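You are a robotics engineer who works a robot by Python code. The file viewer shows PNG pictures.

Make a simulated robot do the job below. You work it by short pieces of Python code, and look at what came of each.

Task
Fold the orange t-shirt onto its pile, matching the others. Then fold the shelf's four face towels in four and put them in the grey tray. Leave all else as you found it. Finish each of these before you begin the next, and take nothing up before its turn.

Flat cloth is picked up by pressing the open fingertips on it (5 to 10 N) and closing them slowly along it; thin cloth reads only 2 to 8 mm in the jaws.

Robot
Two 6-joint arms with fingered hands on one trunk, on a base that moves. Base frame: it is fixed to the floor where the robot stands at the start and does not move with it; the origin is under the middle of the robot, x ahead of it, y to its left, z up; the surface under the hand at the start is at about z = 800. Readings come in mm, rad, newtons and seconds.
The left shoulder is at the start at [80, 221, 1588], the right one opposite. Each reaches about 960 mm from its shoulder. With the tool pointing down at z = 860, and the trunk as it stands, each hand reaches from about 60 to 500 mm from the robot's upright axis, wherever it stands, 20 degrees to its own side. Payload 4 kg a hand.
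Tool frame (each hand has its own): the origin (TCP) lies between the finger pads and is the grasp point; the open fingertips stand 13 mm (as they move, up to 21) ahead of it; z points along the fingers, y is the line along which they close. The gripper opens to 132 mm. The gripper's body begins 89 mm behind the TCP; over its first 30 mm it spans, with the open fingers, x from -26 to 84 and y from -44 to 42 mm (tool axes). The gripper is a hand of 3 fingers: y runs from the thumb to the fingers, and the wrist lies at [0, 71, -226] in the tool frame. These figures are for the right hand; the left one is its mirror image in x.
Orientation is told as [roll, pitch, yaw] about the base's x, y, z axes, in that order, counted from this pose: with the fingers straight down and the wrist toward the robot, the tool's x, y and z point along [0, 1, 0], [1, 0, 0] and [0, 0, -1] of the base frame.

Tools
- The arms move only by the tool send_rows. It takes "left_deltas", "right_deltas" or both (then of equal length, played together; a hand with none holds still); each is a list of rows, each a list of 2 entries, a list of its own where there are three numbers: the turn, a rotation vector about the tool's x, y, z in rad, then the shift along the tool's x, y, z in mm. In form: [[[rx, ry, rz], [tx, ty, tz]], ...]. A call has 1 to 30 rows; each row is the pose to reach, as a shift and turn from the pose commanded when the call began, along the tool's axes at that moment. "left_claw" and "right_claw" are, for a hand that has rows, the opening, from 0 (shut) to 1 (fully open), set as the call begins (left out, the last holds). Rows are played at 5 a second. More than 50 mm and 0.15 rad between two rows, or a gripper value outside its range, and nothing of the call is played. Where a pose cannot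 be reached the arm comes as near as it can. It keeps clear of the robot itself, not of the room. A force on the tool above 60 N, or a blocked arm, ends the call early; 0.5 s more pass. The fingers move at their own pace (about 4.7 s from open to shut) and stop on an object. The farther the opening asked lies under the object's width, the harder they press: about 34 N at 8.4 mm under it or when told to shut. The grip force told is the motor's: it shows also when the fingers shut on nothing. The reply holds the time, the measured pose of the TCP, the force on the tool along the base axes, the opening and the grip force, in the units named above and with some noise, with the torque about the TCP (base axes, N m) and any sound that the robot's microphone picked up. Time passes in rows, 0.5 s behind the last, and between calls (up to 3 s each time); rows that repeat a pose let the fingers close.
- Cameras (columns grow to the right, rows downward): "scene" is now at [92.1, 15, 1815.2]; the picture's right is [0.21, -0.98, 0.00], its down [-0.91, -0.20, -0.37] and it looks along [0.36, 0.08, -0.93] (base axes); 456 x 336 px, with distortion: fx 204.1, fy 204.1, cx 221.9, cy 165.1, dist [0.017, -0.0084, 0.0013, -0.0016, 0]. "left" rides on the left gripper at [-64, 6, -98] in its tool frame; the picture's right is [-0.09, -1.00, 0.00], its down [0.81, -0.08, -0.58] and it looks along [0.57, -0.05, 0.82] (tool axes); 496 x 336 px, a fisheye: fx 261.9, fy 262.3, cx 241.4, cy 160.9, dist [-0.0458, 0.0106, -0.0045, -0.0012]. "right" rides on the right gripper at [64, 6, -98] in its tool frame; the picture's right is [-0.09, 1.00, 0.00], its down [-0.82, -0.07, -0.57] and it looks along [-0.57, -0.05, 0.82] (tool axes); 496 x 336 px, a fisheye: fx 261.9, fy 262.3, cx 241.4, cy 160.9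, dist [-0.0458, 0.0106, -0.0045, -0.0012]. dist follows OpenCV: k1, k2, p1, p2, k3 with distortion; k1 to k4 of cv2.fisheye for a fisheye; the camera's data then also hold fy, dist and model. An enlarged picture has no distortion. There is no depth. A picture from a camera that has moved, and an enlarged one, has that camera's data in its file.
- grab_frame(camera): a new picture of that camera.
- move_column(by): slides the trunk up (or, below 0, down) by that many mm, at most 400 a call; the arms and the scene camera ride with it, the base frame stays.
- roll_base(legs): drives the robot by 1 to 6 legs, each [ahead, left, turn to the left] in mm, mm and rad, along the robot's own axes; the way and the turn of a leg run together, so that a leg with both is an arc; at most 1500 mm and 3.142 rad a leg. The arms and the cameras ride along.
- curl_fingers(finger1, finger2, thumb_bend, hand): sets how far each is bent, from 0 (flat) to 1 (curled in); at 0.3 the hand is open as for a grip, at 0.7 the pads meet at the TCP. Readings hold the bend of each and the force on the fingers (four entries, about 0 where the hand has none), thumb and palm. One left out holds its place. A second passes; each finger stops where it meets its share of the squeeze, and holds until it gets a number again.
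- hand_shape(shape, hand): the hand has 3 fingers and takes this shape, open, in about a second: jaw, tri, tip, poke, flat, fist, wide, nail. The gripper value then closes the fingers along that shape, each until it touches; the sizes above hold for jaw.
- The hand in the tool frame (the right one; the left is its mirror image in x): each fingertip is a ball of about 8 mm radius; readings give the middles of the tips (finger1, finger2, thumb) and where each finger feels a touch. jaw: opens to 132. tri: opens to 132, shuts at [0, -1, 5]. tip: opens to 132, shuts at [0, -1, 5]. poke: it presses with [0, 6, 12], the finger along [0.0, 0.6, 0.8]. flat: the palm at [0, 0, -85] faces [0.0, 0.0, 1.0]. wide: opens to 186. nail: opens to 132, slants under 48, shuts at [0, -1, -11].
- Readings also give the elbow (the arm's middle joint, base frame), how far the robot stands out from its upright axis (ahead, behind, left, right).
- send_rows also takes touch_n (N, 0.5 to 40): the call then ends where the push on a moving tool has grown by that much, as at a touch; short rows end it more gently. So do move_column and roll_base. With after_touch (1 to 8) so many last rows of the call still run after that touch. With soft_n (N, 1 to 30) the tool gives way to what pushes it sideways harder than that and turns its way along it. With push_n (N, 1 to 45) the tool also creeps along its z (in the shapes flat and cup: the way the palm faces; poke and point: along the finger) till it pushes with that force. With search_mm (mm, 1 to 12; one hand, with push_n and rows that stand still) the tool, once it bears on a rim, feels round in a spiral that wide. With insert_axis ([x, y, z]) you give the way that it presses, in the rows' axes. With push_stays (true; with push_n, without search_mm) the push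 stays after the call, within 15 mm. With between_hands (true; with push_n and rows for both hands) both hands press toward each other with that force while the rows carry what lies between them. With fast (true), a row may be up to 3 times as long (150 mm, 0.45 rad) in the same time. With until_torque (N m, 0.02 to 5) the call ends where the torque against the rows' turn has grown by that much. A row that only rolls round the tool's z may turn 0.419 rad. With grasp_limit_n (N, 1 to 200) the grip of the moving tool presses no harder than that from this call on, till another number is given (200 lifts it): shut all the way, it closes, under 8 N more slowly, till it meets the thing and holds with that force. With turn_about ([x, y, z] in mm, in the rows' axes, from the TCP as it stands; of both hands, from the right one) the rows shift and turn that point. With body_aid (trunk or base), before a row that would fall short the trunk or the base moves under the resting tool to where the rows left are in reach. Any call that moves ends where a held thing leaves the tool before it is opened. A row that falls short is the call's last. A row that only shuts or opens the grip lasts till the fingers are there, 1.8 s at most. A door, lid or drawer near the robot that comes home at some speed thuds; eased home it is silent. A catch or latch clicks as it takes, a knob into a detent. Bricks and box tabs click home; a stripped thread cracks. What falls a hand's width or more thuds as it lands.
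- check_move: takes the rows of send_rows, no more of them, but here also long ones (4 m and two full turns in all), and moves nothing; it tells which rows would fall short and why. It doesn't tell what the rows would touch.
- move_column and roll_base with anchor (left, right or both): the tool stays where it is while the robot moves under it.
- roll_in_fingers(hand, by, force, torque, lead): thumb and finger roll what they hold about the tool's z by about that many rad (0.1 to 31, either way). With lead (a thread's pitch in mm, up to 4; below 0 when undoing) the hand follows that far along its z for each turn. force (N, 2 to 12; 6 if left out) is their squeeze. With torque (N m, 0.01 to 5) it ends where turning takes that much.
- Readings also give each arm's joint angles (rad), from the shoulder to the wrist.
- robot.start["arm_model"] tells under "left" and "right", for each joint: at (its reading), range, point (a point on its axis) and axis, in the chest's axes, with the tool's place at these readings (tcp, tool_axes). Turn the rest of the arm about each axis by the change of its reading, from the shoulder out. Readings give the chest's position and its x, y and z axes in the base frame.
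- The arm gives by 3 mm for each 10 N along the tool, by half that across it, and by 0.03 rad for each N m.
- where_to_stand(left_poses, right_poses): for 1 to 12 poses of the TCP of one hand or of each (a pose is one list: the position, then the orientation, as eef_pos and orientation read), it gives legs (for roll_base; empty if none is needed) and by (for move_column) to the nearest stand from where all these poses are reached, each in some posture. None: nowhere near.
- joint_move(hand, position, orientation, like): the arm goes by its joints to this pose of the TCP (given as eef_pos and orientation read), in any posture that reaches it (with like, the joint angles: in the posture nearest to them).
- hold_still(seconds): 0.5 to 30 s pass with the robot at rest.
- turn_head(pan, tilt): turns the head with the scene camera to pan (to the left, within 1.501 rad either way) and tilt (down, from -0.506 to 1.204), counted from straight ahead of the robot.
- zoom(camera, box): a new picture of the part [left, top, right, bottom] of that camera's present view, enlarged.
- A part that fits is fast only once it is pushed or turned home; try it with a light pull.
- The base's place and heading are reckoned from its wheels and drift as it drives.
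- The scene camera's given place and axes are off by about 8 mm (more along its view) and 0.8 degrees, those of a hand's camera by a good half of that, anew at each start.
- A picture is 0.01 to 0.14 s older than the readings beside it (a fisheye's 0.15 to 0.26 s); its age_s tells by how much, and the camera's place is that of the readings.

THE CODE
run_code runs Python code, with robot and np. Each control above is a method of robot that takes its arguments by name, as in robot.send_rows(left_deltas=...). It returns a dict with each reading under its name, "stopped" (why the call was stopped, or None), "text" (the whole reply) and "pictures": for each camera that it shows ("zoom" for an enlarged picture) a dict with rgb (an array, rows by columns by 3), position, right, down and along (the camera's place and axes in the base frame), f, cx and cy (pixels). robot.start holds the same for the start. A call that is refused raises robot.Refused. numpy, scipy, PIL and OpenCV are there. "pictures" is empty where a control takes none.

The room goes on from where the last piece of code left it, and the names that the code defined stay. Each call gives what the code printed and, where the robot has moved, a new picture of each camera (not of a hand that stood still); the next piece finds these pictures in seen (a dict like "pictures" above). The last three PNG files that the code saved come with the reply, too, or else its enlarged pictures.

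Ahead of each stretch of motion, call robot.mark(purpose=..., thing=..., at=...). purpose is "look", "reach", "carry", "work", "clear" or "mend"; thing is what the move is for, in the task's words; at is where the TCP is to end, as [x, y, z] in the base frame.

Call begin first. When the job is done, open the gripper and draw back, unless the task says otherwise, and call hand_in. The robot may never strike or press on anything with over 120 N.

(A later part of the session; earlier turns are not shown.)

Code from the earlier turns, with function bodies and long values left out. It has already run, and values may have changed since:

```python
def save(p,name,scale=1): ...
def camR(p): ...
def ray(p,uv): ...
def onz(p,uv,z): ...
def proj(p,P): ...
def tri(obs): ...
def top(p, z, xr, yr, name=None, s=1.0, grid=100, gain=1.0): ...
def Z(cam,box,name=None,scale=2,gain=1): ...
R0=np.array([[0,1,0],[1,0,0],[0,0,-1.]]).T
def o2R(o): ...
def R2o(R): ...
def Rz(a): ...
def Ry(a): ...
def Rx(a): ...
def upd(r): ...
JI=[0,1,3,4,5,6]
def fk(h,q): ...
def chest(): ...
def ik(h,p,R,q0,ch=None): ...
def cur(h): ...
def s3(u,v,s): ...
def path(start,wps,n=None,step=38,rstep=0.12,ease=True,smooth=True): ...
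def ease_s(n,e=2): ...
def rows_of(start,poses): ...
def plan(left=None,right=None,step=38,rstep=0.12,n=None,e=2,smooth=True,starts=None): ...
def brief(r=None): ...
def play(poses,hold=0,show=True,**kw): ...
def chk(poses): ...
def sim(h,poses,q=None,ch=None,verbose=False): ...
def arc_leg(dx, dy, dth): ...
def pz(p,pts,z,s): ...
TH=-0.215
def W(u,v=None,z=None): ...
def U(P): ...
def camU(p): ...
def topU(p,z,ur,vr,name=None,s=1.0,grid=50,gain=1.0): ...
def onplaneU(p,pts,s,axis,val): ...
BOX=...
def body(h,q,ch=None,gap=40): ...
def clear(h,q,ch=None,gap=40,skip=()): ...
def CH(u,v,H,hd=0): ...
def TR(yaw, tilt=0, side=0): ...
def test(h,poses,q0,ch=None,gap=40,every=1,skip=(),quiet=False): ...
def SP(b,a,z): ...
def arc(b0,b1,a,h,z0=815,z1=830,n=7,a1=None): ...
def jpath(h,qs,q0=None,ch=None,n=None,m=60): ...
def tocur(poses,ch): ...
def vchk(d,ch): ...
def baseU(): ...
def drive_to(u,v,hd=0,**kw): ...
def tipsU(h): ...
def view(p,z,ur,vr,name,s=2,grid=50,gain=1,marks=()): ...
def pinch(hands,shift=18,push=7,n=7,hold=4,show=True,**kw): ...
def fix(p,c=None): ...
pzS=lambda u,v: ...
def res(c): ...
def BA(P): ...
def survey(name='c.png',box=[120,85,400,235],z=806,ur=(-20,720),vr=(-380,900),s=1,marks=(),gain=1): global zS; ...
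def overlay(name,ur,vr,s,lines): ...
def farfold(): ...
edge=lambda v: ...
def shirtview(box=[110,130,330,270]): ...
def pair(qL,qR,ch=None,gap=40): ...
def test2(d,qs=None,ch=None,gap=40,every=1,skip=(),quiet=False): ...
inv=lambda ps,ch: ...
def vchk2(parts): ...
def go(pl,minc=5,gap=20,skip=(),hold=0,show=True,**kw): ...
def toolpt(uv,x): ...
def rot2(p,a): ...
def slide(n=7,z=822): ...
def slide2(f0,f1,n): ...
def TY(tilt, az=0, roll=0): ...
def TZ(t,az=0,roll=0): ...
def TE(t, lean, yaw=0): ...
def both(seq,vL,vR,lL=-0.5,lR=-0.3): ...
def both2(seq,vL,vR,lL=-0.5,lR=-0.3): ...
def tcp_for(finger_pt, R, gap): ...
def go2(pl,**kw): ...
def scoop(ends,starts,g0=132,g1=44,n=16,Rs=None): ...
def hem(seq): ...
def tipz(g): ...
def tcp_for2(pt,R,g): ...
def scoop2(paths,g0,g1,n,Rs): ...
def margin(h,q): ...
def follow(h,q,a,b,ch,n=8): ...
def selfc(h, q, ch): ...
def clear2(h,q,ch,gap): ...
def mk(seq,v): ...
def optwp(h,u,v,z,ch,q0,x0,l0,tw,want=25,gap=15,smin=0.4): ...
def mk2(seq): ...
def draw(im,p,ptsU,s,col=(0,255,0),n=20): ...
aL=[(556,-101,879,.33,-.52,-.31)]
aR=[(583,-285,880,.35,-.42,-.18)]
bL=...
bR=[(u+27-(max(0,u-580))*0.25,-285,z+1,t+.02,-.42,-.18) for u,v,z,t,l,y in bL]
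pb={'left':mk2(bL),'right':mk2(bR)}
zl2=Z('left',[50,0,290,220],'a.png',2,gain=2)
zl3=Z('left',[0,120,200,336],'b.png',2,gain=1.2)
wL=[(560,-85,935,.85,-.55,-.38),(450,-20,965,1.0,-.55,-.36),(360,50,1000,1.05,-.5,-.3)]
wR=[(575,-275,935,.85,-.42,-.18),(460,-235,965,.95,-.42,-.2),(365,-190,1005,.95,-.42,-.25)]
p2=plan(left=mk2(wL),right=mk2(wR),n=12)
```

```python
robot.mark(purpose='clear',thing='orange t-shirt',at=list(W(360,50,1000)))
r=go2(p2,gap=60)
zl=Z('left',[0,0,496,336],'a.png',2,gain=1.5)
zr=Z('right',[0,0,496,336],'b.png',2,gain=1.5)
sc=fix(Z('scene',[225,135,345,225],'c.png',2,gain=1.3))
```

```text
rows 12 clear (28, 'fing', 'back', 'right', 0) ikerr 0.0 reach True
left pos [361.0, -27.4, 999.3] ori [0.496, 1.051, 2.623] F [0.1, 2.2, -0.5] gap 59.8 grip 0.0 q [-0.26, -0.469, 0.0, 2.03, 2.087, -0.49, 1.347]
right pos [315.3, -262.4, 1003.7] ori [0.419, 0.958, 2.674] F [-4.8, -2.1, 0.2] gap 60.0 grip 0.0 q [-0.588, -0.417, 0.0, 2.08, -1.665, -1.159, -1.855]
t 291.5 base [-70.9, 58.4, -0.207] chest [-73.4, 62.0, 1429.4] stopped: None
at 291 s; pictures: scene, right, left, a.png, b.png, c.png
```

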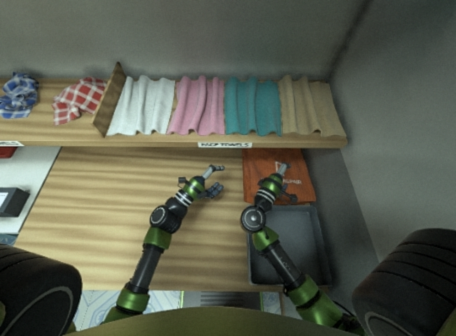

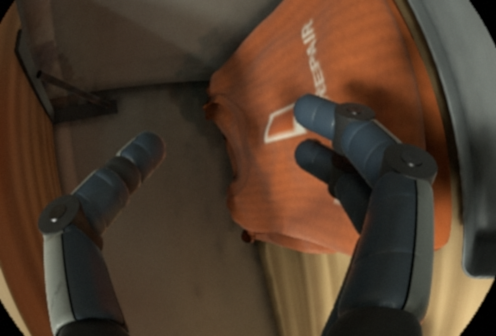

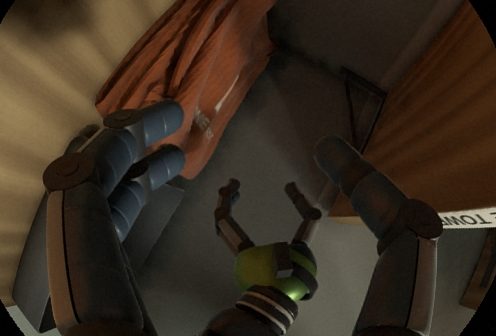

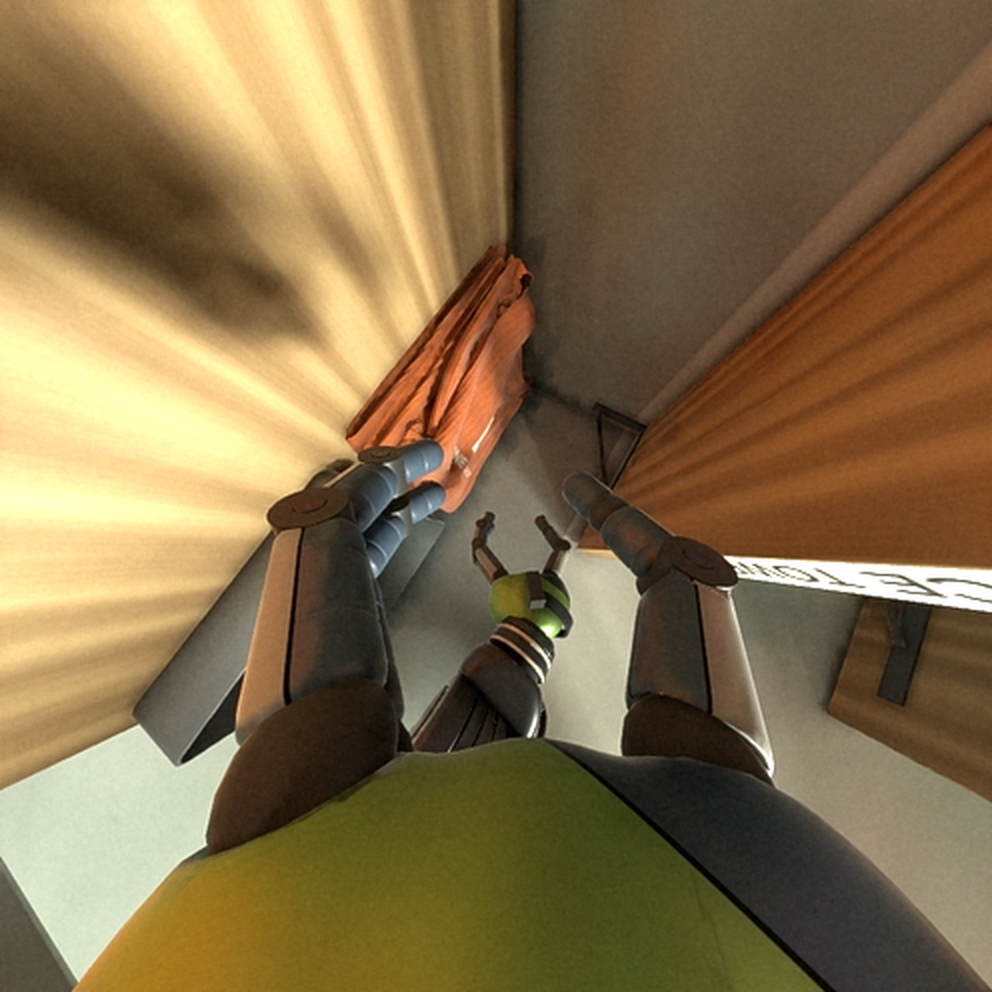

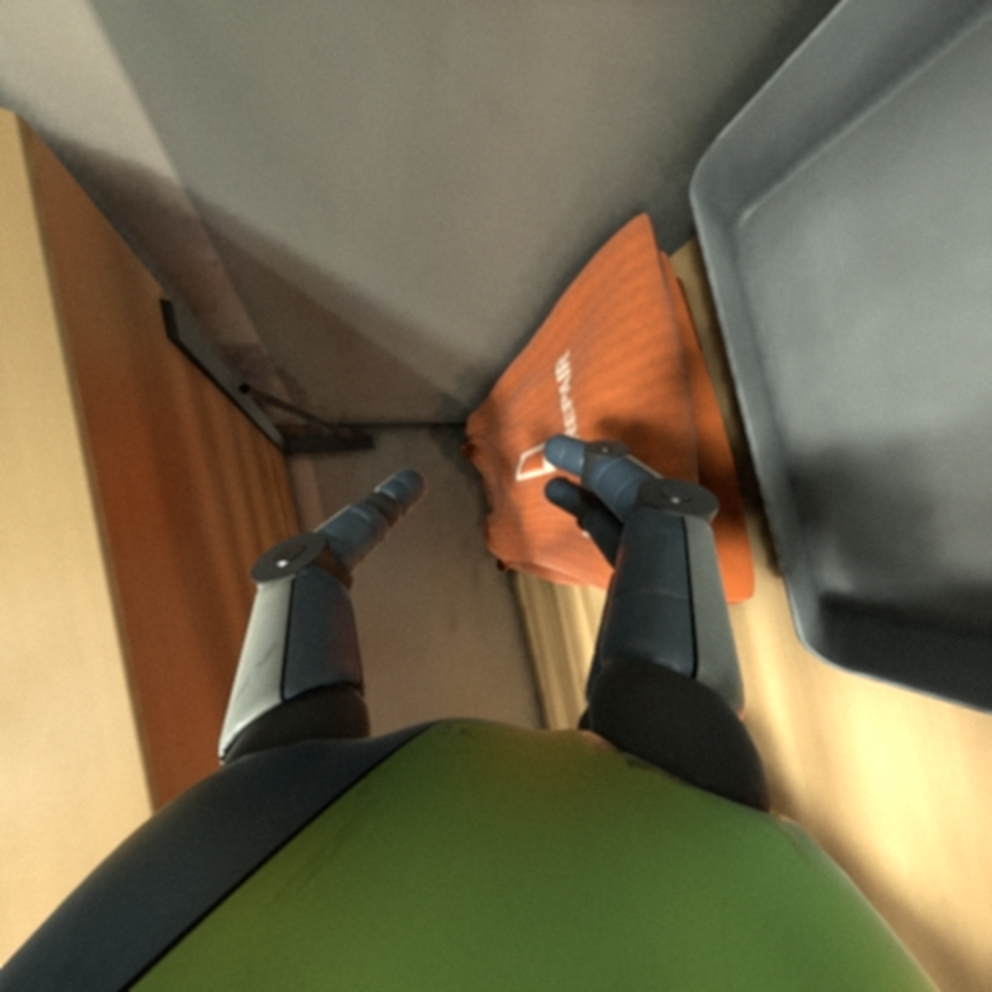

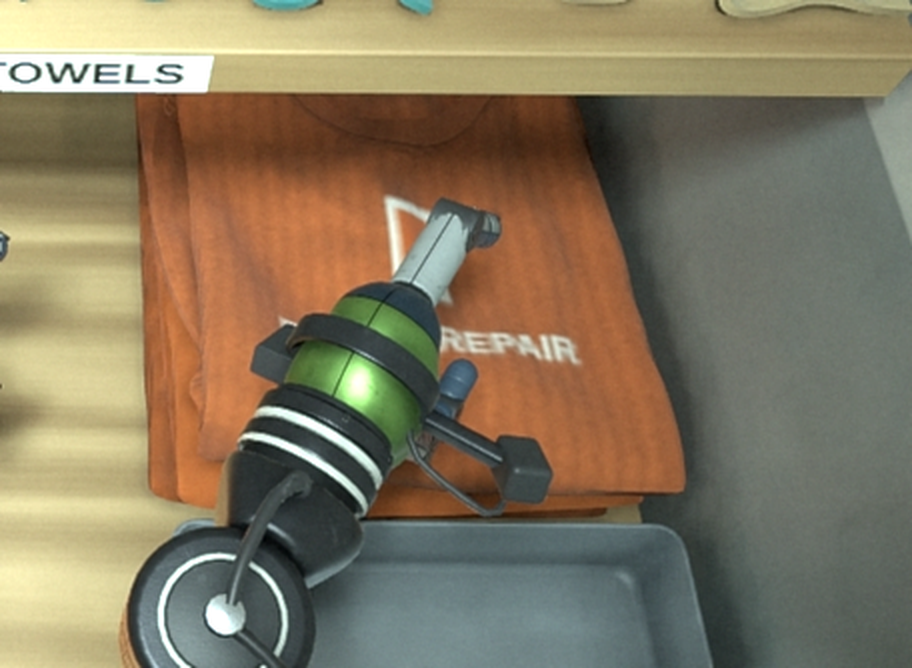

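```python
X,e=tri([(zr,[s3(645,213,2)]),(sc,[s3(685,491,2)])]); print('near right',U(X).round(),e)
X,e=tri([(zr,[s3(662,252,2)]),(sc,[s3(642,503,2)])]); print('2nd near right',U(X).round(),e)
X,e=tri([(zr,[s3(566,353,2)]),(sc,[s3(581,362,2)])]); print('R of REPAIR',U(X).round(),e)
X,e=tri([(zr,[s3(517,480,2)]),(sc,[s3(386,196,2)])]); print('phone top left',U(X).round(),e)
X,e=tri([(zl,[s3(450,510,2)]),(sc,[s3(202,460,2)])]); print('near left',U(X).round(),e)
zl2=Z('left',[90,0,300,200],'a.png',2,gain=2)
zr2=Z('right',[190,20,440,270],'b.png',2,gain=1.5)
zt=fix(Z('scene',[95,55,355,150],'c.png',2,gain=1.0))
```

```text
near right [ 312. -323.  898.] [0.3605740064503899, 0.3531232639025466]
2nd near right [ 313. -308.  881.] [1.4052567023316571, 1.4031683386313092]
R of REPAIR [ 385. -287.  896.] [4.196857362522589, 4.196234208112821]
phone top left [ 510. -200.  875.] [5.146383108635528, 5.1459795645247315]
near left [323. -65. 943.] [11.872866437040809, 11.872749016819181]
at 291 s; pictures: a.png, b.png, c.png
```

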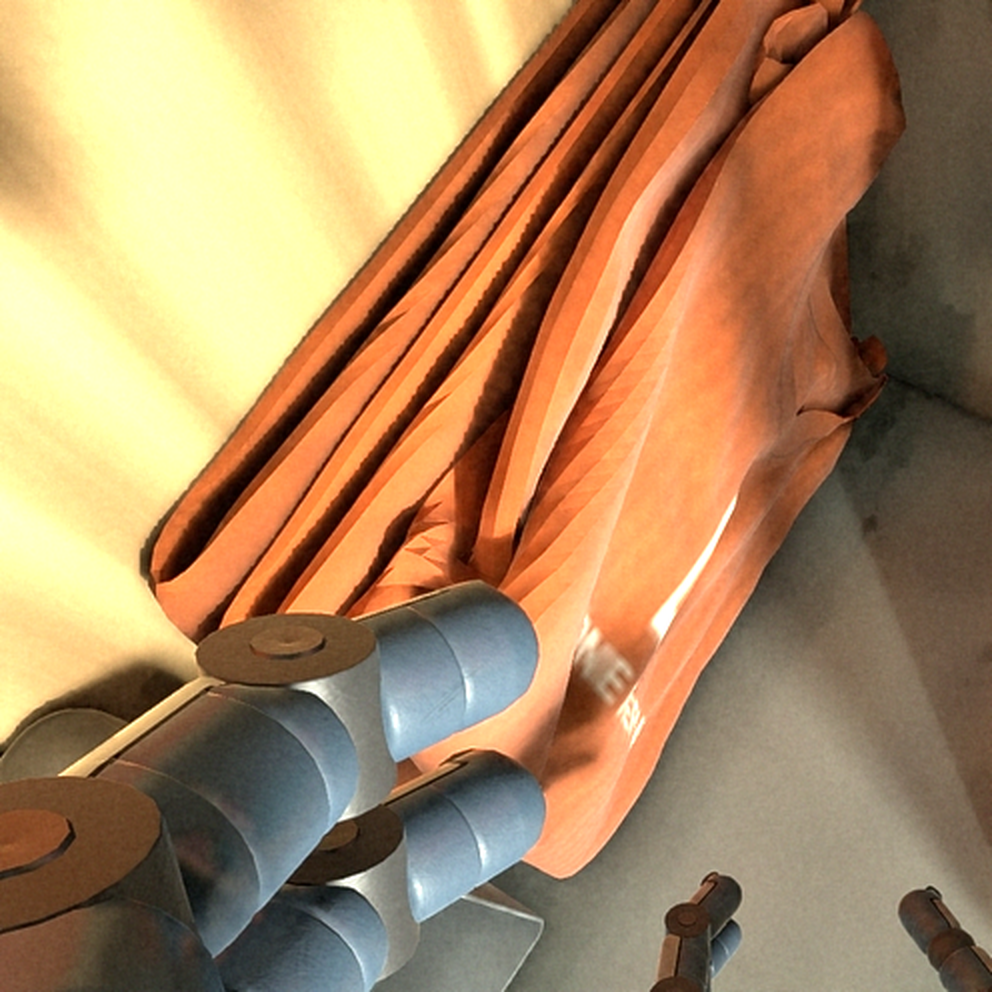

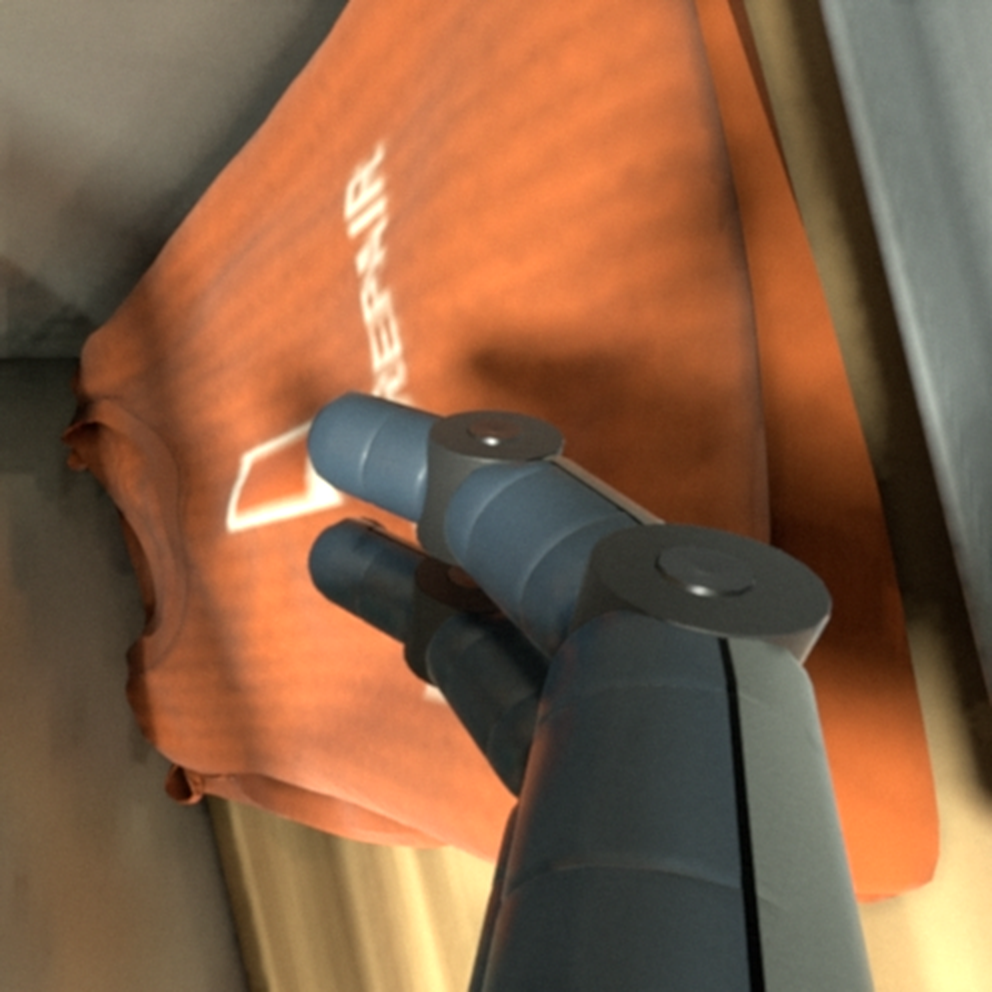

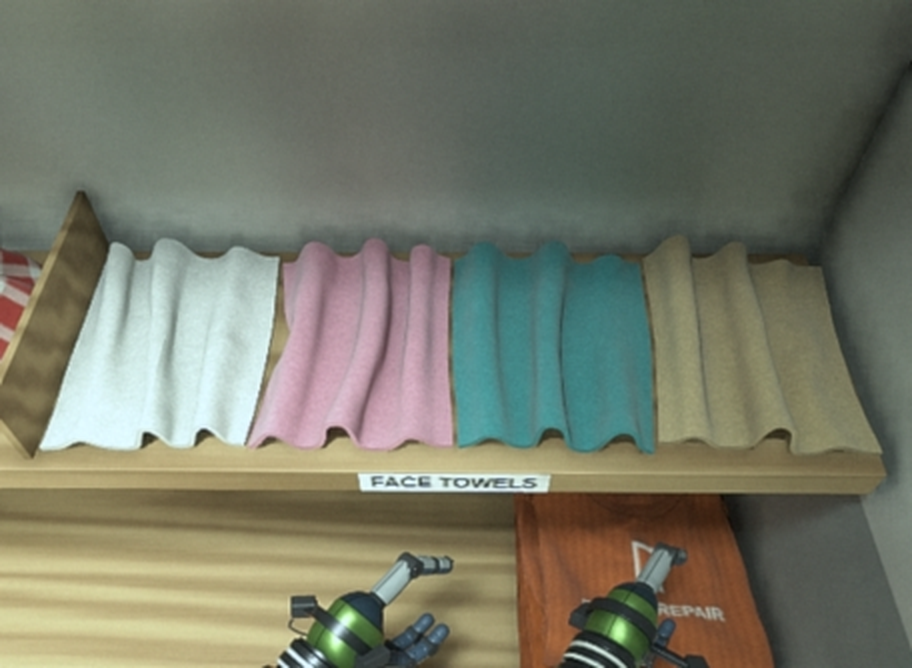

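```python
X,e=tri([(zl2,[s3(635,738,2)]),(sc,[s3(581,362,2)])]); print('R of REPAIR',U(X).round(),e)
X,e=tri([(zl2,[s3(562,878,2)]),(sc,[s3(685,491,2)])]); print('near right',U(X).round(),e)
X,e=tri([(zl2,[s3(562,878,2)]),(zr,[s3(645,213,2)])]); print('near right',U(X).round(),e)
X,e=tri([(zl2,[s3(735,497,2)]),(zr2,[s3(243,457,2)])]); print('phone top right',U(X).round(),e)
X,e=tri([(zl2,[s3(850,420,2)]),(zr2,[s3(85,350,2)])]); print('far right',U(X).round(),e)
X,e=tri([(zl2,[s3(865,15,2)]),(zr2,[s3(150,745,2)])]); print('far left top',U(X).round(),e)
X,e=tri([(zl2,[s3(152,575,2)]),(sc,[s3(150,495,2)])]); print('bottom shirt near left',U(X).round(),e)
for v in (-65,-75): 
    print(v,'kink',onplaneU(zl2,[(490,540),(470,440),(420,510),(230,620),(290,610)],2,1,v).round())
    print(v,'zl3',onplaneU(zl3,[(215,455),(70,505),(95,660),(200,560),(330,380),(480,170),(0,520)],2,1,v).round())
```

```text
R of REPAIR [ 403. -296.  867.] [1.6180977161130419, 1.6165899115013969]
near right [ 322. -339.  864.] [2.0969994926955366, 2.0959758783066595]
near right [ 322. -357.  859.] [1.9819575567121017, 1.982327750666832]
phone top right [ 519. -238.  858.] [4.784730708015531, 4.784663205971937]
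far right [ 651. -347.  852.] [1.0726624688589805, 1.0737484844946381]
far left top [638. -95. 865.] [6.476012351674399, 6.475609568869046]
bottom shirt near left [340. -51. 811.] [0.5545808993636782, 0.5457348460391948]
-65 kink [[399. -65. 878.]
 [421. -65. 855.]
 [396. -65. 855.]
 [341. -65. 827.]
 [353. -65. 840.]]
-65 zl3 [[440. -65. 884.]
 [386. -65. 864.]
 [389. -65. 904.]
 [429. -65. 903.]
 [480. -65. 890.]
 [540. -65. 875.]
 [357. -65. 851.]]
-75 kink [[401. -75. 872.]
 [425. -75. 847.]
 [399. -75. 847.]
 [341. -75. 818.]
 [353. -75. 832.]]
-75 zl3 [[415. -75. 875.]
 [354. -75. 853.]
 [358. -75. 898.]
 [403. -75. 897.]
 [461. -75. 883.]
 [528. -75. 866.]
 [321. -75. 838.]]
at 291 s; pictures: none, as the robot has not moved
```

```python
Rp=TE(.75,-.5,-.3)
def tcpf(pt,R,g): return pt-R@np.array([0,g/2+8,5.])
a=tcpf(W(390,-104,930),Rp,60); b=tcpf(W(390,-104,866),Rp,60)
print(U(a),U(b))
pl={'left':plan(left=[(a,Rp)],n=8)['left'],'right':plan(right=[(W(330,-265,1030),TE(.95,-.42,-.25))],n=8)['right']}
q=test2(pl,gap=60,every=2)
pd=plan(left=[(b,Rp)],starts={'left':(a,Rp)},n=8)
test2(pd,qs=q,gap=60,every=2)
vchk2([(pl,None),({'left':pd['left'],'right':[pl['right'][-1]]*8},None)]);
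```

```text
[ 414.41336037 -109.04274008  959.11285984] [ 414.41336037 -109.04274008  895.11285984]
 l [362  41 997] [-0.29 -0.45  2.02  2.07 -0.45  1.37] e0 (80, 'fing', 'shelf') r [ 362 -193 1005] [-0.58 -0.42  2.08 -1.66 -1.15 -1.86] e0 (36, 'upper', 'right') (117, 'flange', 'flange')
 l [377  -3 986] [-0.44 -0.36  1.97  1.92 -0.26  1.53] e0 (74, 'flange', 'shelf') r [ 353 -214 1012] [-0.52 -0.47  2.14 -1.66 -1.09 -1.86] e0 (33, 'upper', 'right') (115, 'flange', 'flange')
 l [396 -56 973] [-0.58 -0.23  1.89  1.11 -0.12  2.36] e0 (62, 'flange', 'shelf') r [ 341 -240 1021] [-0.43 -0.54  2.2  -1.65 -1.   -1.85] e0 (34, 'upper', 'right') (113, 'flange', 'flange')
 l [ 411 -100  961] [-0.63 -0.11  1.78  0.5  -0.15  3.  ] e8 (59, 'flange', 'shelf') r [ 332 -261 1029] [-0.34 -0.59  2.25 -1.64 -0.91 -1.84] e0 (42, 'upper', 'right') (102, 'wrist', 'flange')
 l [ 414 -109  959] [-0.64 -0.08  1.75  0.51 -0.16  3.  ] e11 (59, 'flange', 'shelf') r [ 330 -265 1030] [-0.32 -0.6   2.26 -1.64 -0.89 -1.84] e0 (44, 'upper', 'right') (105, 'wrist', 'flange')
max err 11.3 jump 0.64 {'left': (59, 'flange', 'shelf'), 'right': (33, 'upper', 'right'), 'pair': (97, 'wrist', 'flange')}
 l [ 414 -109  956] [-0.64 -0.08  1.75  0.51 -0.15  3.  ] e10 (62, 'flange', 'shelf') (104, 'wrist', 'wrist')
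 l [ 414 -109  938] [-0.65 -0.08  1.7   0.5  -0.1   3.  ] e6 (78, 'flange', 'shelf') (101, 'wrist', 'wrist')
 l [ 414 -109  916] [-0.66 -0.08  1.64  0.5  -0.05  3.  ] e2 (66, 'fing', 'tray') (98, 'wrist', 'wrist')
 l [ 414 -109  899] [-0.67 -0.07  1.58  1.88 -0.02  1.62] e0 (56, 'fing', 'tray') (131, 'flange', 'wrist')
 l [ 414 -109  895] [-0.67 -0.07  1.57  2.37 -0.02  1.13] e0 (54, 'fing', 'tray') (121, 'wrist', 'wrist')
max err 10.5 jump 1.14 {'left': (54, 'fing', 'tray'), 'right': (1000000000.0,), 'pair': (98, 'wrist', 'wrist')}
left hand would fall short: row 7, 8, 9, 10, 11 (row 7: joint 6 at its end (1 is at the shoulder); short by 11.0 mm and 0.035 rad; another posture of the arm reaches the last pose; with body_aid the robot looks for a place from which the rows are in reach)
at 291 s; pictures: scene
```

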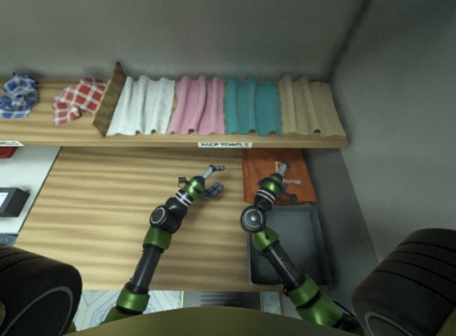

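```python
Rp=TE(.75,-.12,-.1)
a=tcpf(W(388,-98,925),Rp,60); b=tcpf(W(388,-98,866),Rp,60)
pl=plan(right=[(a,Rp)],n=7)
q=test2(pl,gap=60,every=2)
pd=plan(right=[(b,Rp)],starts={'right':(a,Rp)},n=8)
test2(pd,qs=q,gap=60,every=3)
r=chk({'right':pl['right']+pd['right']})
```

```text
r [ 367 -183 1000] [-0.59 -0.41  2.07 -1.64 -1.14 -1.86] e0 (38, 'upper', 'right') (116, 'flange', 'flange')
 r [ 383 -153  984] [-0.58 -0.4   2.08 -1.52 -1.01 -1.88] e0 (41, 'upper', 'right') (108, 'fing', 'flange')
 r [ 403 -118  964] [-0.54 -0.37  2.06 -1.36 -0.84 -1.93] e0 (49, 'upper', 'right') (85, 'fing', 'flange')
 r [ 412 -100  955] [-0.51 -0.35  2.05 -1.25 -0.75 -1.98] e0 (55, 'upper', 'right') (73, 'fing', 'flange')
max err 0.0 jump 0.09 {'left': (1000000000.0,), 'right': (38, 'upper', 'right'), 'pair': (73, 'fing', 'flange')}
 r [ 412 -100  951] [-0.51 -0.35  2.04 -1.26 -0.75 -1.97] e0 (55, 'upper', 'right') (73, 'fing', 'flange')
 r [ 412 -100  925] [-0.51 -0.35  1.96 -1.34 -0.73 -1.86] e0 (55, 'upper', 'right') (74, 'fing', 'flange')
 r [ 412 -100  899] [-0.51 -0.34  1.88 -1.43 -0.71 -1.75] e0 (49, 'fing', 'tray') (69, 'fing', 'flange')
 r [ 412 -100  896] [-0.51 -0.34  1.87 -1.44 -0.71 -1.73] e0 (47, 'fing', 'tray') (68, 'fing', 'flange')
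max err 0.0 jump 0.04 {'left': (1000000000.0,), 'right': (47, 'fing', 'tray'), 'pair': (68, 'fing', 'flange')}
every row is in reach
right fingertips at the last pose, as now bent (base frame): [[354.0, -190.0, 867.0], [363.0, -168.0, 865.0], [411.0, -196.0, 919.0]]
at 291 s; pictures: scene
```

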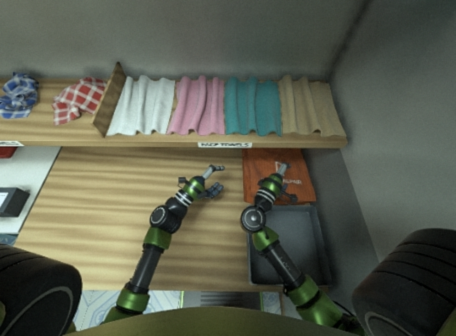

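```python
robot.mark(purpose='work',thing='orange t-shirt',at=list(b))
r=go(pl,gap=60,show=False)
b=tcpf(W(388,-98,858),Rp,60)
r=go(plan(right=[(b,Rp)],n=8),gap=60,touch_n=7)
print(tipsU('right').round())
z1=Z('left',[90,0,300,200],'a.png',2,gain=2)
robot.mark(purpose='clear',thing='orange t-shirt',at=list(W(350,-130,1010)))
r=go(plan(right=[(a,Rp),(W(365,-140,1010),TE(.9,-.15,-.1))],n=7),gap=60)
z2=Z('left',[90,0,300,200],'b.png',2,gain=2)
sc=fix(Z('scene',[225,135,345,225],'c.png',2,gain=1.3))
```

```text
rows 7 clear (38, 'upper', 'right', 'right', 0) ikerr 0.0 reach True
rows 8 clear (41, 'fing', 'tray', 'right', 7) ikerr 0.0 reach True
left pos [361.0, -27.4, 999.2] ori [0.496, 1.052, 2.623] F [-0.1, 2.2, -0.3] gap 59.8 grip 0.1 q [-0.26, -0.469, 0.0, 2.03, 2.087, -0.49, 1.347]
right pos [381.3, -185.0, 888.1] ori [0.119, 0.749, 2.826] F [-4.2, -1.1, 2.4] gap 59.1 grip 0.1 q [-0.513, -0.344, 0.0, 1.852, -1.463, -0.712, -1.7]
t 296.7 base [-70.9, 58.4, -0.207] chest [-73.4, 62.1, 1429.4] stopped: None
[[ 386. -110.  861.]
 [ 390.  -86.  858.]
 [ 443. -103.  911.]]
rows 7 clear (19, 'upper', 'right', 'right', 6) ikerr 0.0 reach True
left pos [360.9, -27.5, 999.3] ori [0.496, 1.052, 2.623] F [-0.1, 2.3, -0.4] gap 59.8 grip 0.0 q [-0.26, -0.469, 0.0, 2.03, 2.087, -0.49, 1.347]
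right pos [326.8, -214.9, 1009.5] ori [0.148, 0.897, 2.826] F [-4.3, -1.0, -0.2] gap 59.8 grip 0.1 q [-0.524, -0.553, 0.0, 2.243, -1.487, -0.747, -1.806]
t 298.8 base [-70.9, 58.4, -0.207] chest [-73.7, 61.9, 1429.4] stopped: None
at 299 s; pictures: scene, right, a.png, b.png, c.png
```

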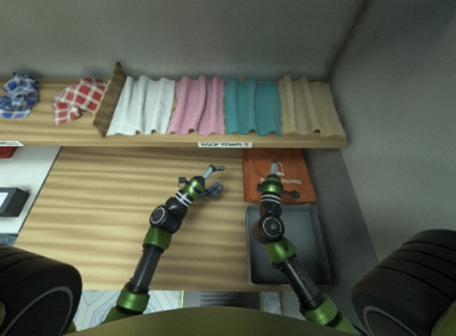

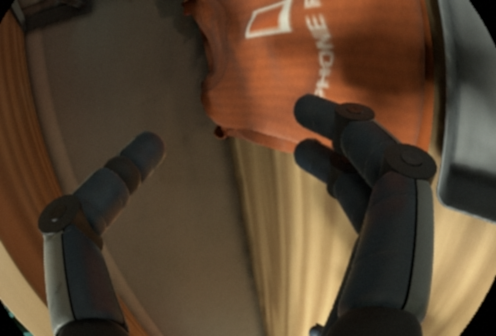

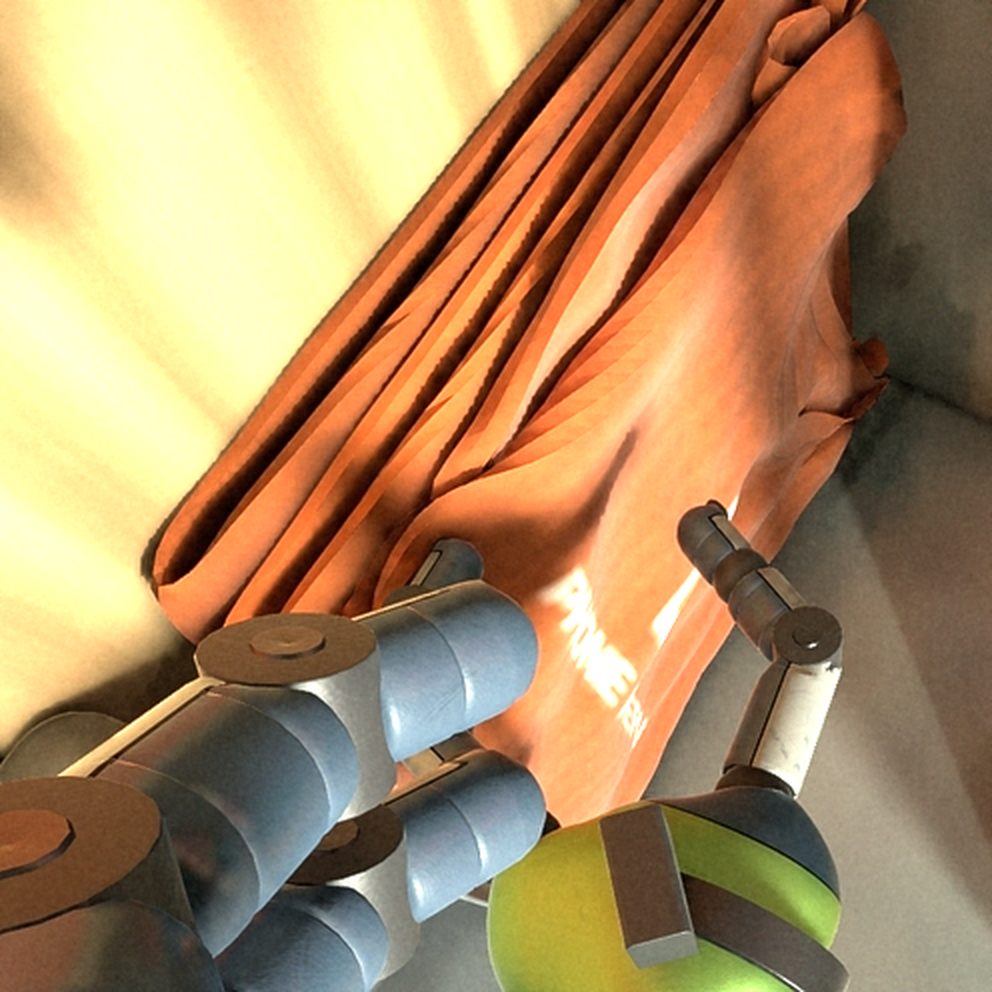

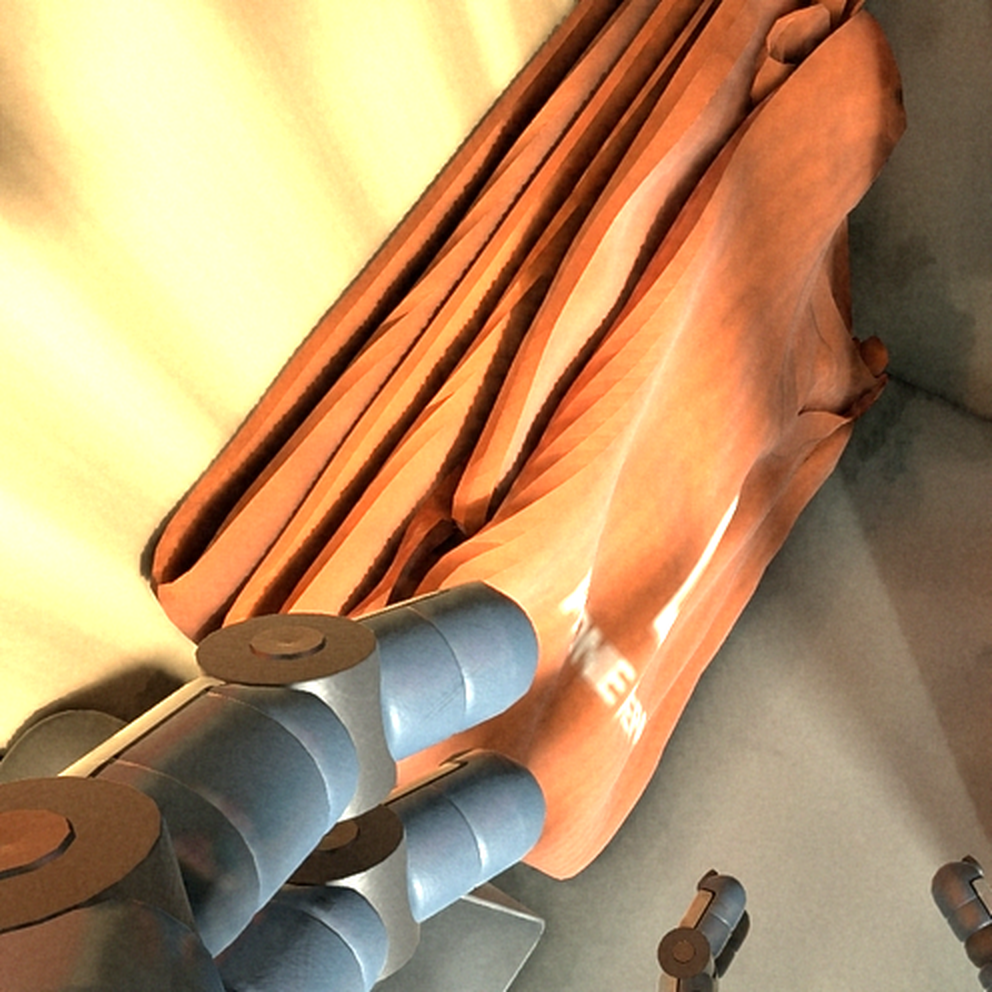

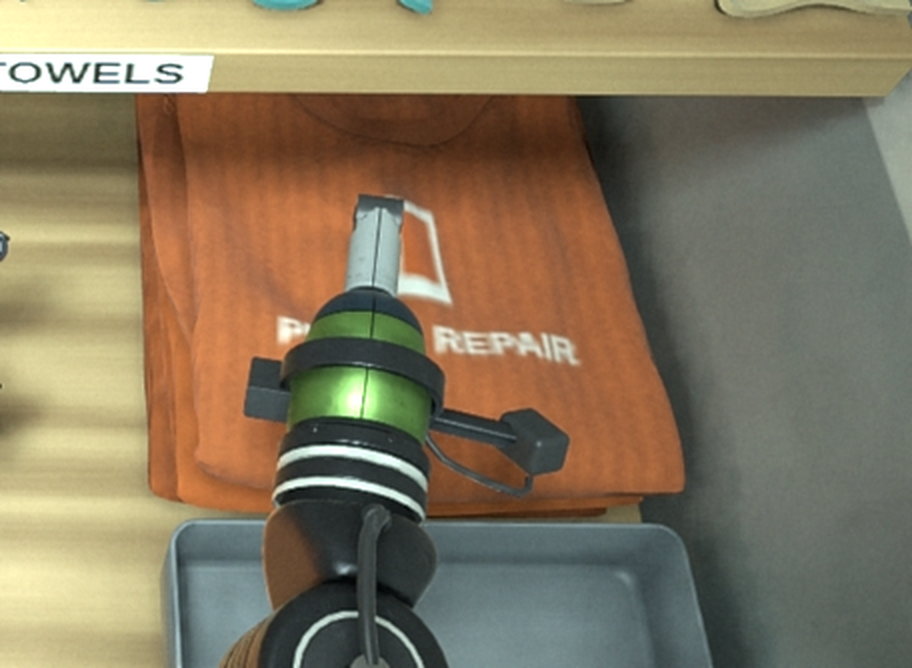

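```python
tA=fix(Z('scene',[100,65,230,150],'a.png',2))
tB=fix(Z('scene',[220,65,352,150],'b.png',2))
zt=fix(Z('scene',[95,55,355,150]))
view(zt,1168,(380,720),(-370,440),'c.png',1.5,50)
print(U(np.array(zt['position'])))
```

```text
[  30.94851602   43.07828744 1660.51080931]
at 299 s; pictures: a.png, b.png, c.png
```

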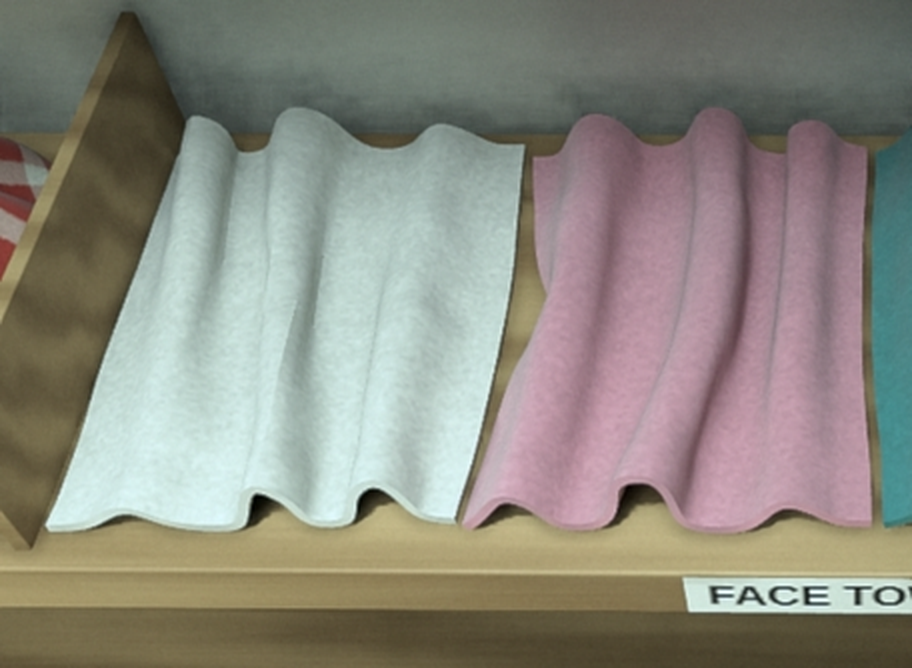

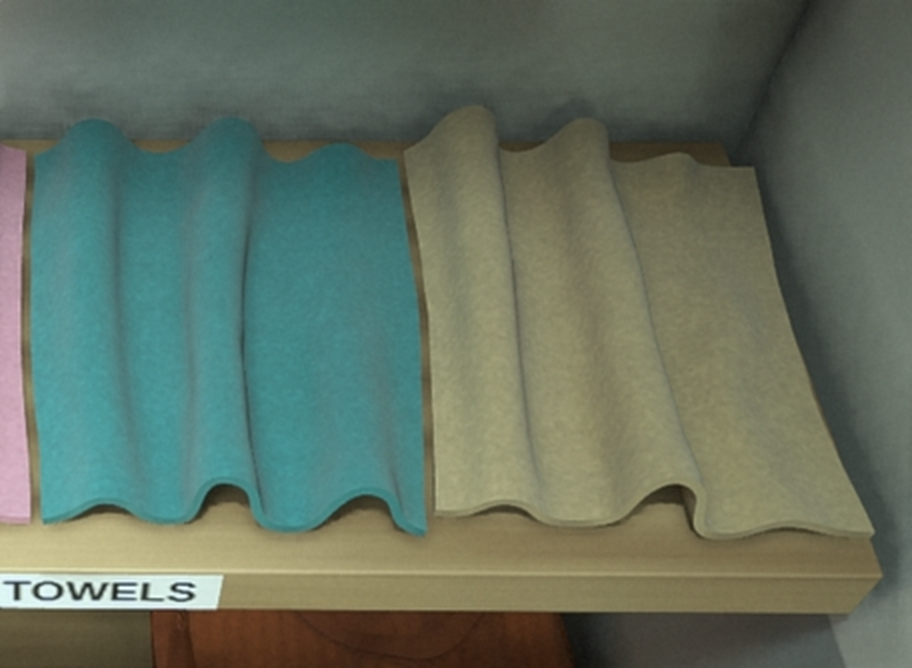

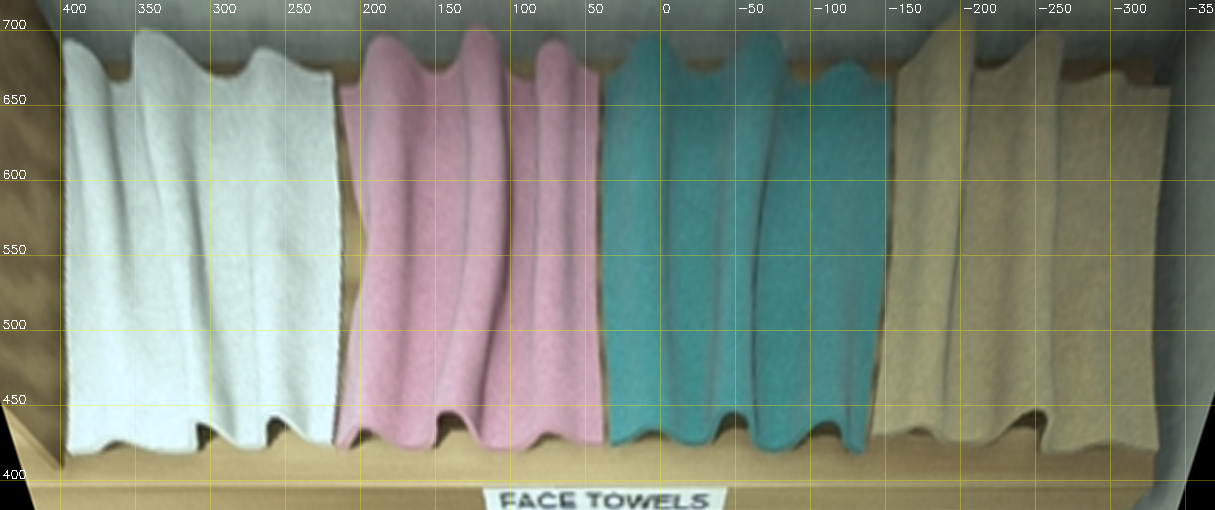

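```python
def TT(t,lean=0,yaw=0):
    # thumb near/below, fingers on top; swung in the cloth's plane by lean (+ = fingertips to the left)
    return Rz(TH)@Rz(yaw)@Ry(-t)@Rx(lean)@R0
BOX['pile']=([320,-345,800],[675,-50,870]); BOX['div']=([400,398,1165],[700,414,1246]); BOX['shelf']=([394,-345,1136],[700,1900,1167])
LO=np.array([b[0] for b in BOX.values()],float); HI=np.array([b[1] for b in BOX.values()],float); BN=list(BOX)
c,C=chest(); chT=(c+[0,0,150],C)
qN={'left':np.array([0,-.2,0,1.9,0,-1.0,0]),'right':np.array([0,-.2,0,1.9,0,-1.0,0])}
def show(name,dl,gap=50,ch=None,skip=()):
    ch=ch or chT; s=name+': '; q={}
    for h,(p,R) in dl.items():
        q[h],e=ik(h,p,R,qN[h],ch); s+=f"{h[0]} {q[h][JI].round(2)} e{e:.0f} {clear(h,q[h],ch,gap,skip)} "
    if len(q)==2: s+=str(pair(q['left'],q['right'],ch,gap))
    print(s); return q
for nm,vl,vr,ll,lr in (('white',372,240,-.15,.45),('pink',192,62,-.3,.3),('teal',12,-112,-.45,.2),('khaki',-165,-308,-.7,-.12)):
    for u,z,t in ((465,1150,1.35),(385,1170,1.35),(300,1150,.9)):
        show(f'{nm} {u}',{'left':(W(u,vl,z),TT(t,ll)),'right':(W(u,vr,z),TT(t,lr))},skip=('shelf',))
for u,z,t in ((260,1035,.7),(330,960,.7),(390,890,.7),(290,822,.7)):
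    show(f'fold {u}',{'left':(W(u,210,z),TT(t,-.3)),'right':(W(u,10,z),TT(t,.3))},gap=10)
for yaw in (np.pi/2,-np.pi/2):
    show('pinch',{'right':(W(330,110,815),TR(yaw))})
    for u in (228,100):
        for v,z,s in ((-90,920,.6),(-185,830,.6),(-300,920,-.6),(-205,830,-.6)):
            show(f'tray {yaw:.1f} {u} {v}',{'right':(W(u,v,z),TR(yaw,0,s))},gap=15,skip=('tray',))
```

```text
white 465: l [ 0.47 -0.19  2.05  0.4  -1.34 -0.6 ] e0 (-4, 'fing', 'div') r [-0.83  0.14  1.69 -0.19 -1.17  0.44] e0 (101, 'upper', 'right') (25, 'cam', 'cam')
white 385: l [ 0.63 -0.36  2.26  0.47 -1.43 -0.73] e0 (6, 'fing', 'div') r [-0.99  0.02  1.89 -0.28 -1.29  0.58] e0 (101, 'upper', 'right') (25, 'cam', 'cam')
white 300: l [ 0.66 -0.35  2.41  0.23 -1.98 -0.68] e0 (68, 'fing', 'div') r [-1.02  0.04  2.02  0.05 -1.69  0.72] e0 (101, 'upper', 'right') (25, 'cam', 'cam')
pink 465: l [-0.03 -0.26  2.11  0.23 -1.23 -0.26] e0 (123, 'wrist', 'div') r [-0.55 -0.13  2.   -0.12 -1.21  0.29] e0 (94, 'upper', 'right') (22, 'cam', 'cam')
pink 385: l [-0.04 -0.48  2.33  0.23 -1.22 -0.25] e0 (168, 'flange', 'div') r [-0.71 -0.3   2.2  -0.22 -1.28  0.44] e0 (52, 'upper', 'right') (22, 'cam', 'cam')
pink 300: l [-0.04 -0.49  2.49  0.23 -1.81 -0.11] e0 (200, 'fing', 'div') r [-0.75 -0.28  2.35  0.05 -1.78  0.56] e0 (54, 'upper', 'right') (22, 'cam', 'cam')
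teal 465: l [-0.49 -0.12  1.98  0.05 -1.18  0.08] e0 (208, 'fing', 'back') r [-0.07 -0.28  2.13  0.11 -1.21 -0.11] e0 (96, 'upper', 'right') (22, 'cam', 'cam')
teal 385: l [-0.64 -0.3   2.19 -0.05 -1.22  0.23] e0 (265, 'fing', 'pile') r [-0.1  -0.5   2.34  0.1  -1.19 -0.08] e0 (86, 'upper', 'right') (22, 'cam', 'cam')
teal 300: l [-0.68 -0.3   2.34  0.18 -1.71  0.4 ] e0 (251, 'fing', 'tray') r [-0.11 -0.5   2.51  0.13 -1.8   0.01] e0 (84, 'upper', 'right') (22, 'cam', 'cam')
khaki 465: l [-0.73  0.13  1.67  0.1  -1.1   0.08] e0 (129, 'fing', 'brk1') r [ 0.38 -0.24  2.1   0.14 -1.22 -0.27] e0 (-16, 'wrist', 'right') (42, 'cam', 'cam')
khaki 385: l [-0.87 -0.    1.9  -0.01 -1.18  0.23] e0 (154, 'fing', 'brk1') r [ 0.51 -0.43  2.3   0.22 -1.26 -0.4 ] e0 (-14, 'wrist', 'right') (42, 'cam', 'cam')
khaki 300: l [-0.92 -0.02  2.02  0.26 -1.54  0.46] e0 (155, 'fing', 'right') r [ 0.54 -0.42  2.47  0.02 -1.83 -0.44] e0 (-13, 'wrist', 'right') (42, 'cam', 'cam')
fold 260: l [ 0.06 -0.54  2.24  0.23 -1.73 -0.22] e0 (140, 'fing', 'shelf') r [-0.58 -0.44  2.18  0.2  -1.63  0.41] e0 (32, 'upper', 'right') (92, 'cam', 'cam')
fold 330: l [ 0.04 -0.33  1.89  0.23 -1.59 -0.24] e0 (100, 'flange', 'shelf') r [-0.44 -0.27  1.84  0.21 -1.49  0.24] e0 (74, 'upper', 'right') (92, 'cam', 'cam')
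fold 390: l [ 0.03 -0.14  1.51  0.23 -1.41 -0.27] e0 (48, 'wrist', 'shelf') r [-0.36 -0.09  1.47  0.23 -1.32  0.12] e0 (46, 'fing', 'pile') (92, 'cam', 'cam')
fold 290: l [ 0.05 -0.31  1.45  0.25 -1.18 -0.35] e0 (64, 'flange', 'table') r [-0.51 -0.24  1.39  0.24 -1.07  0.22] e0 (2, 'flange', 'tray') (92, 'cam', 'cam')
pinch: r [-0.81  0.63  0.21 -0.46 -1.4  -0.54] e7 (45, 'wrist', 'shelf') 
tray 1.6 228 -90: r [-0.07 -0.38  1.85 -0.1  -1.48 -1.49] e0 (89, 'fing', 'pile') 
tray 1.6 228 -185: r [ 0.33 -0.27  1.49 -0.1  -1.2  -1.85] e0 (10, 'wrist', 'right') 
tray 1.6 228 -300: r [-0.25 -0.29  1.54 -1.23 -1.72 -1.19] e0 (16, 'fing', 'right') 
tray 1.6 228 -205: r [-0.59 -0.04  1.   -0.99 -1.86 -0.79] e0 (64, 'flange', 'pile') 
tray 1.6 100 -90: r [-0.16 -0.7   2.02 -0.1  -1.33 -1.38] e0 (66, 'upper', 'right') 
tray 1.6 100 -185: r [ 0.64 -0.54  1.66 -0.09 -1.07 -2.16] e0 (15, 'wrist', 'right') 
tray 1.6 100 -300: r [-0.53 -0.57  1.71 -1.08 -1.91 -0.98] e0 (14, 'upper', 'right') 
tray 1.6 100 -205: r [-0.91 -0.28  1.2  -0.71 -2.01 -0.58] e17 (49, 'upper', 'right') 
pinch: r [-0.57  0.18  0.96  0.77 -0.88  1.71] e0 (59, 'wrist', 'shelf') 
tray -1.6 228 -90: r [ 0.41 -0.26  1.52  1.17 -1.85  1.15] e0 (14, 'wrist', 'right') 
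tray -1.6 228 -185: r [ 0.7   0.02  0.93  0.91 -1.92  0.73] e0 (-45, 'flange', 'right') 
tray -1.6 228 -300: r [ 0.23 -0.36  1.84  0.09 -1.5   1.34] e0 (16, 'fing', 'right') 
tray -1.6 228 -205: r [-0.17 -0.29  1.51  0.1  -1.21  1.71] e0 (30, 'cam', 'pile') 
tray -1.6 100 -90: r [ 0.67 -0.54  1.7   0.99 -2.01  0.94] e13 (27, 'wrist', 'right') 
tray -1.6 100 -185: r [ 0.99 -0.19  1.09  0.63 -2.01  0.52] e31 (-45, 'flange', 'right') 
tray -1.6 100 -300: r [ 0.48 -0.68  2.01  0.09 -1.38  1.08] e0 (16, 'fing', 'right') 
tray -1.6 100 -205: r [-0.36 -0.58  1.68  0.1  -1.07  1.89] e0 (39, 'upper', 'right')
at 299 s; pictures: none, as the robot has not moved
```

```python
best=None
for sl in (1,-1):
  for sr in (1,-1):
    wl=[(W(345,170,1010),TT(1.0,-.45)@Rz(sl*np.pi/2)),(W(345,194,1040),TT(1.15,-.3))]
    wr=[(W(350,-80,1015),TT(1.0,0.0)@Rz(sr*np.pi/2)),(W(345,60,1040),TT(1.15,.3))]
    pl=plan(left=wl,right=wr,n=26)
    print(sl,sr); q=test2(pl,gap=60,quiet=True); print(q['left'][JI].round(2),q['right'][JI].round(2))
```

```text
1 1
max err 127.6 jump 1.18 {'left': (33, 'fing', 'shelf'), 'right': (-3, 'upper', 'right'), 'pair': (62, 'cam', 'cam')}
[-0.34 -0.36  2.54  2.86  1.81  3.  ] [-0.41 -0.32  2.38 -2.86  1.59 -2.99]
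1 -1
max err 127.6 jump 1.16 {'left': (33, 'fing', 'shelf'), 'right': (16, 'upper', 'right'), 'pair': (13, 'cam', 'cam')}
[-0.34 -0.36  2.54  2.86  1.81  3.  ] [-0.74 -0.28  2.36 -0.11 -1.61  0.47]
-1 1
max err 76.6 jump 1.18 {'left': (59, 'cam', 'shelf'), 'right': (-3, 'upper', 'right'), 'pair': (77, 'cam', 'cam')}
[-0.03 -0.48  2.49  0.22 -1.58 -0.17] [-0.41 -0.32  2.38 -2.86  1.59 -2.99]
-1 -1
max err 0.0 jump 0.13 {'left': (59, 'cam', 'shelf'), 'right': (16, 'upper', 'right'), 'pair': (26, 'cam', 'cam')}
[-0.03 -0.48  2.49  0.22 -1.58 -0.17] [-0.74 -0.28  2.36 -0.11 -1.61  0.47]
at 299 s; pictures: none, as the robot has not moved
```

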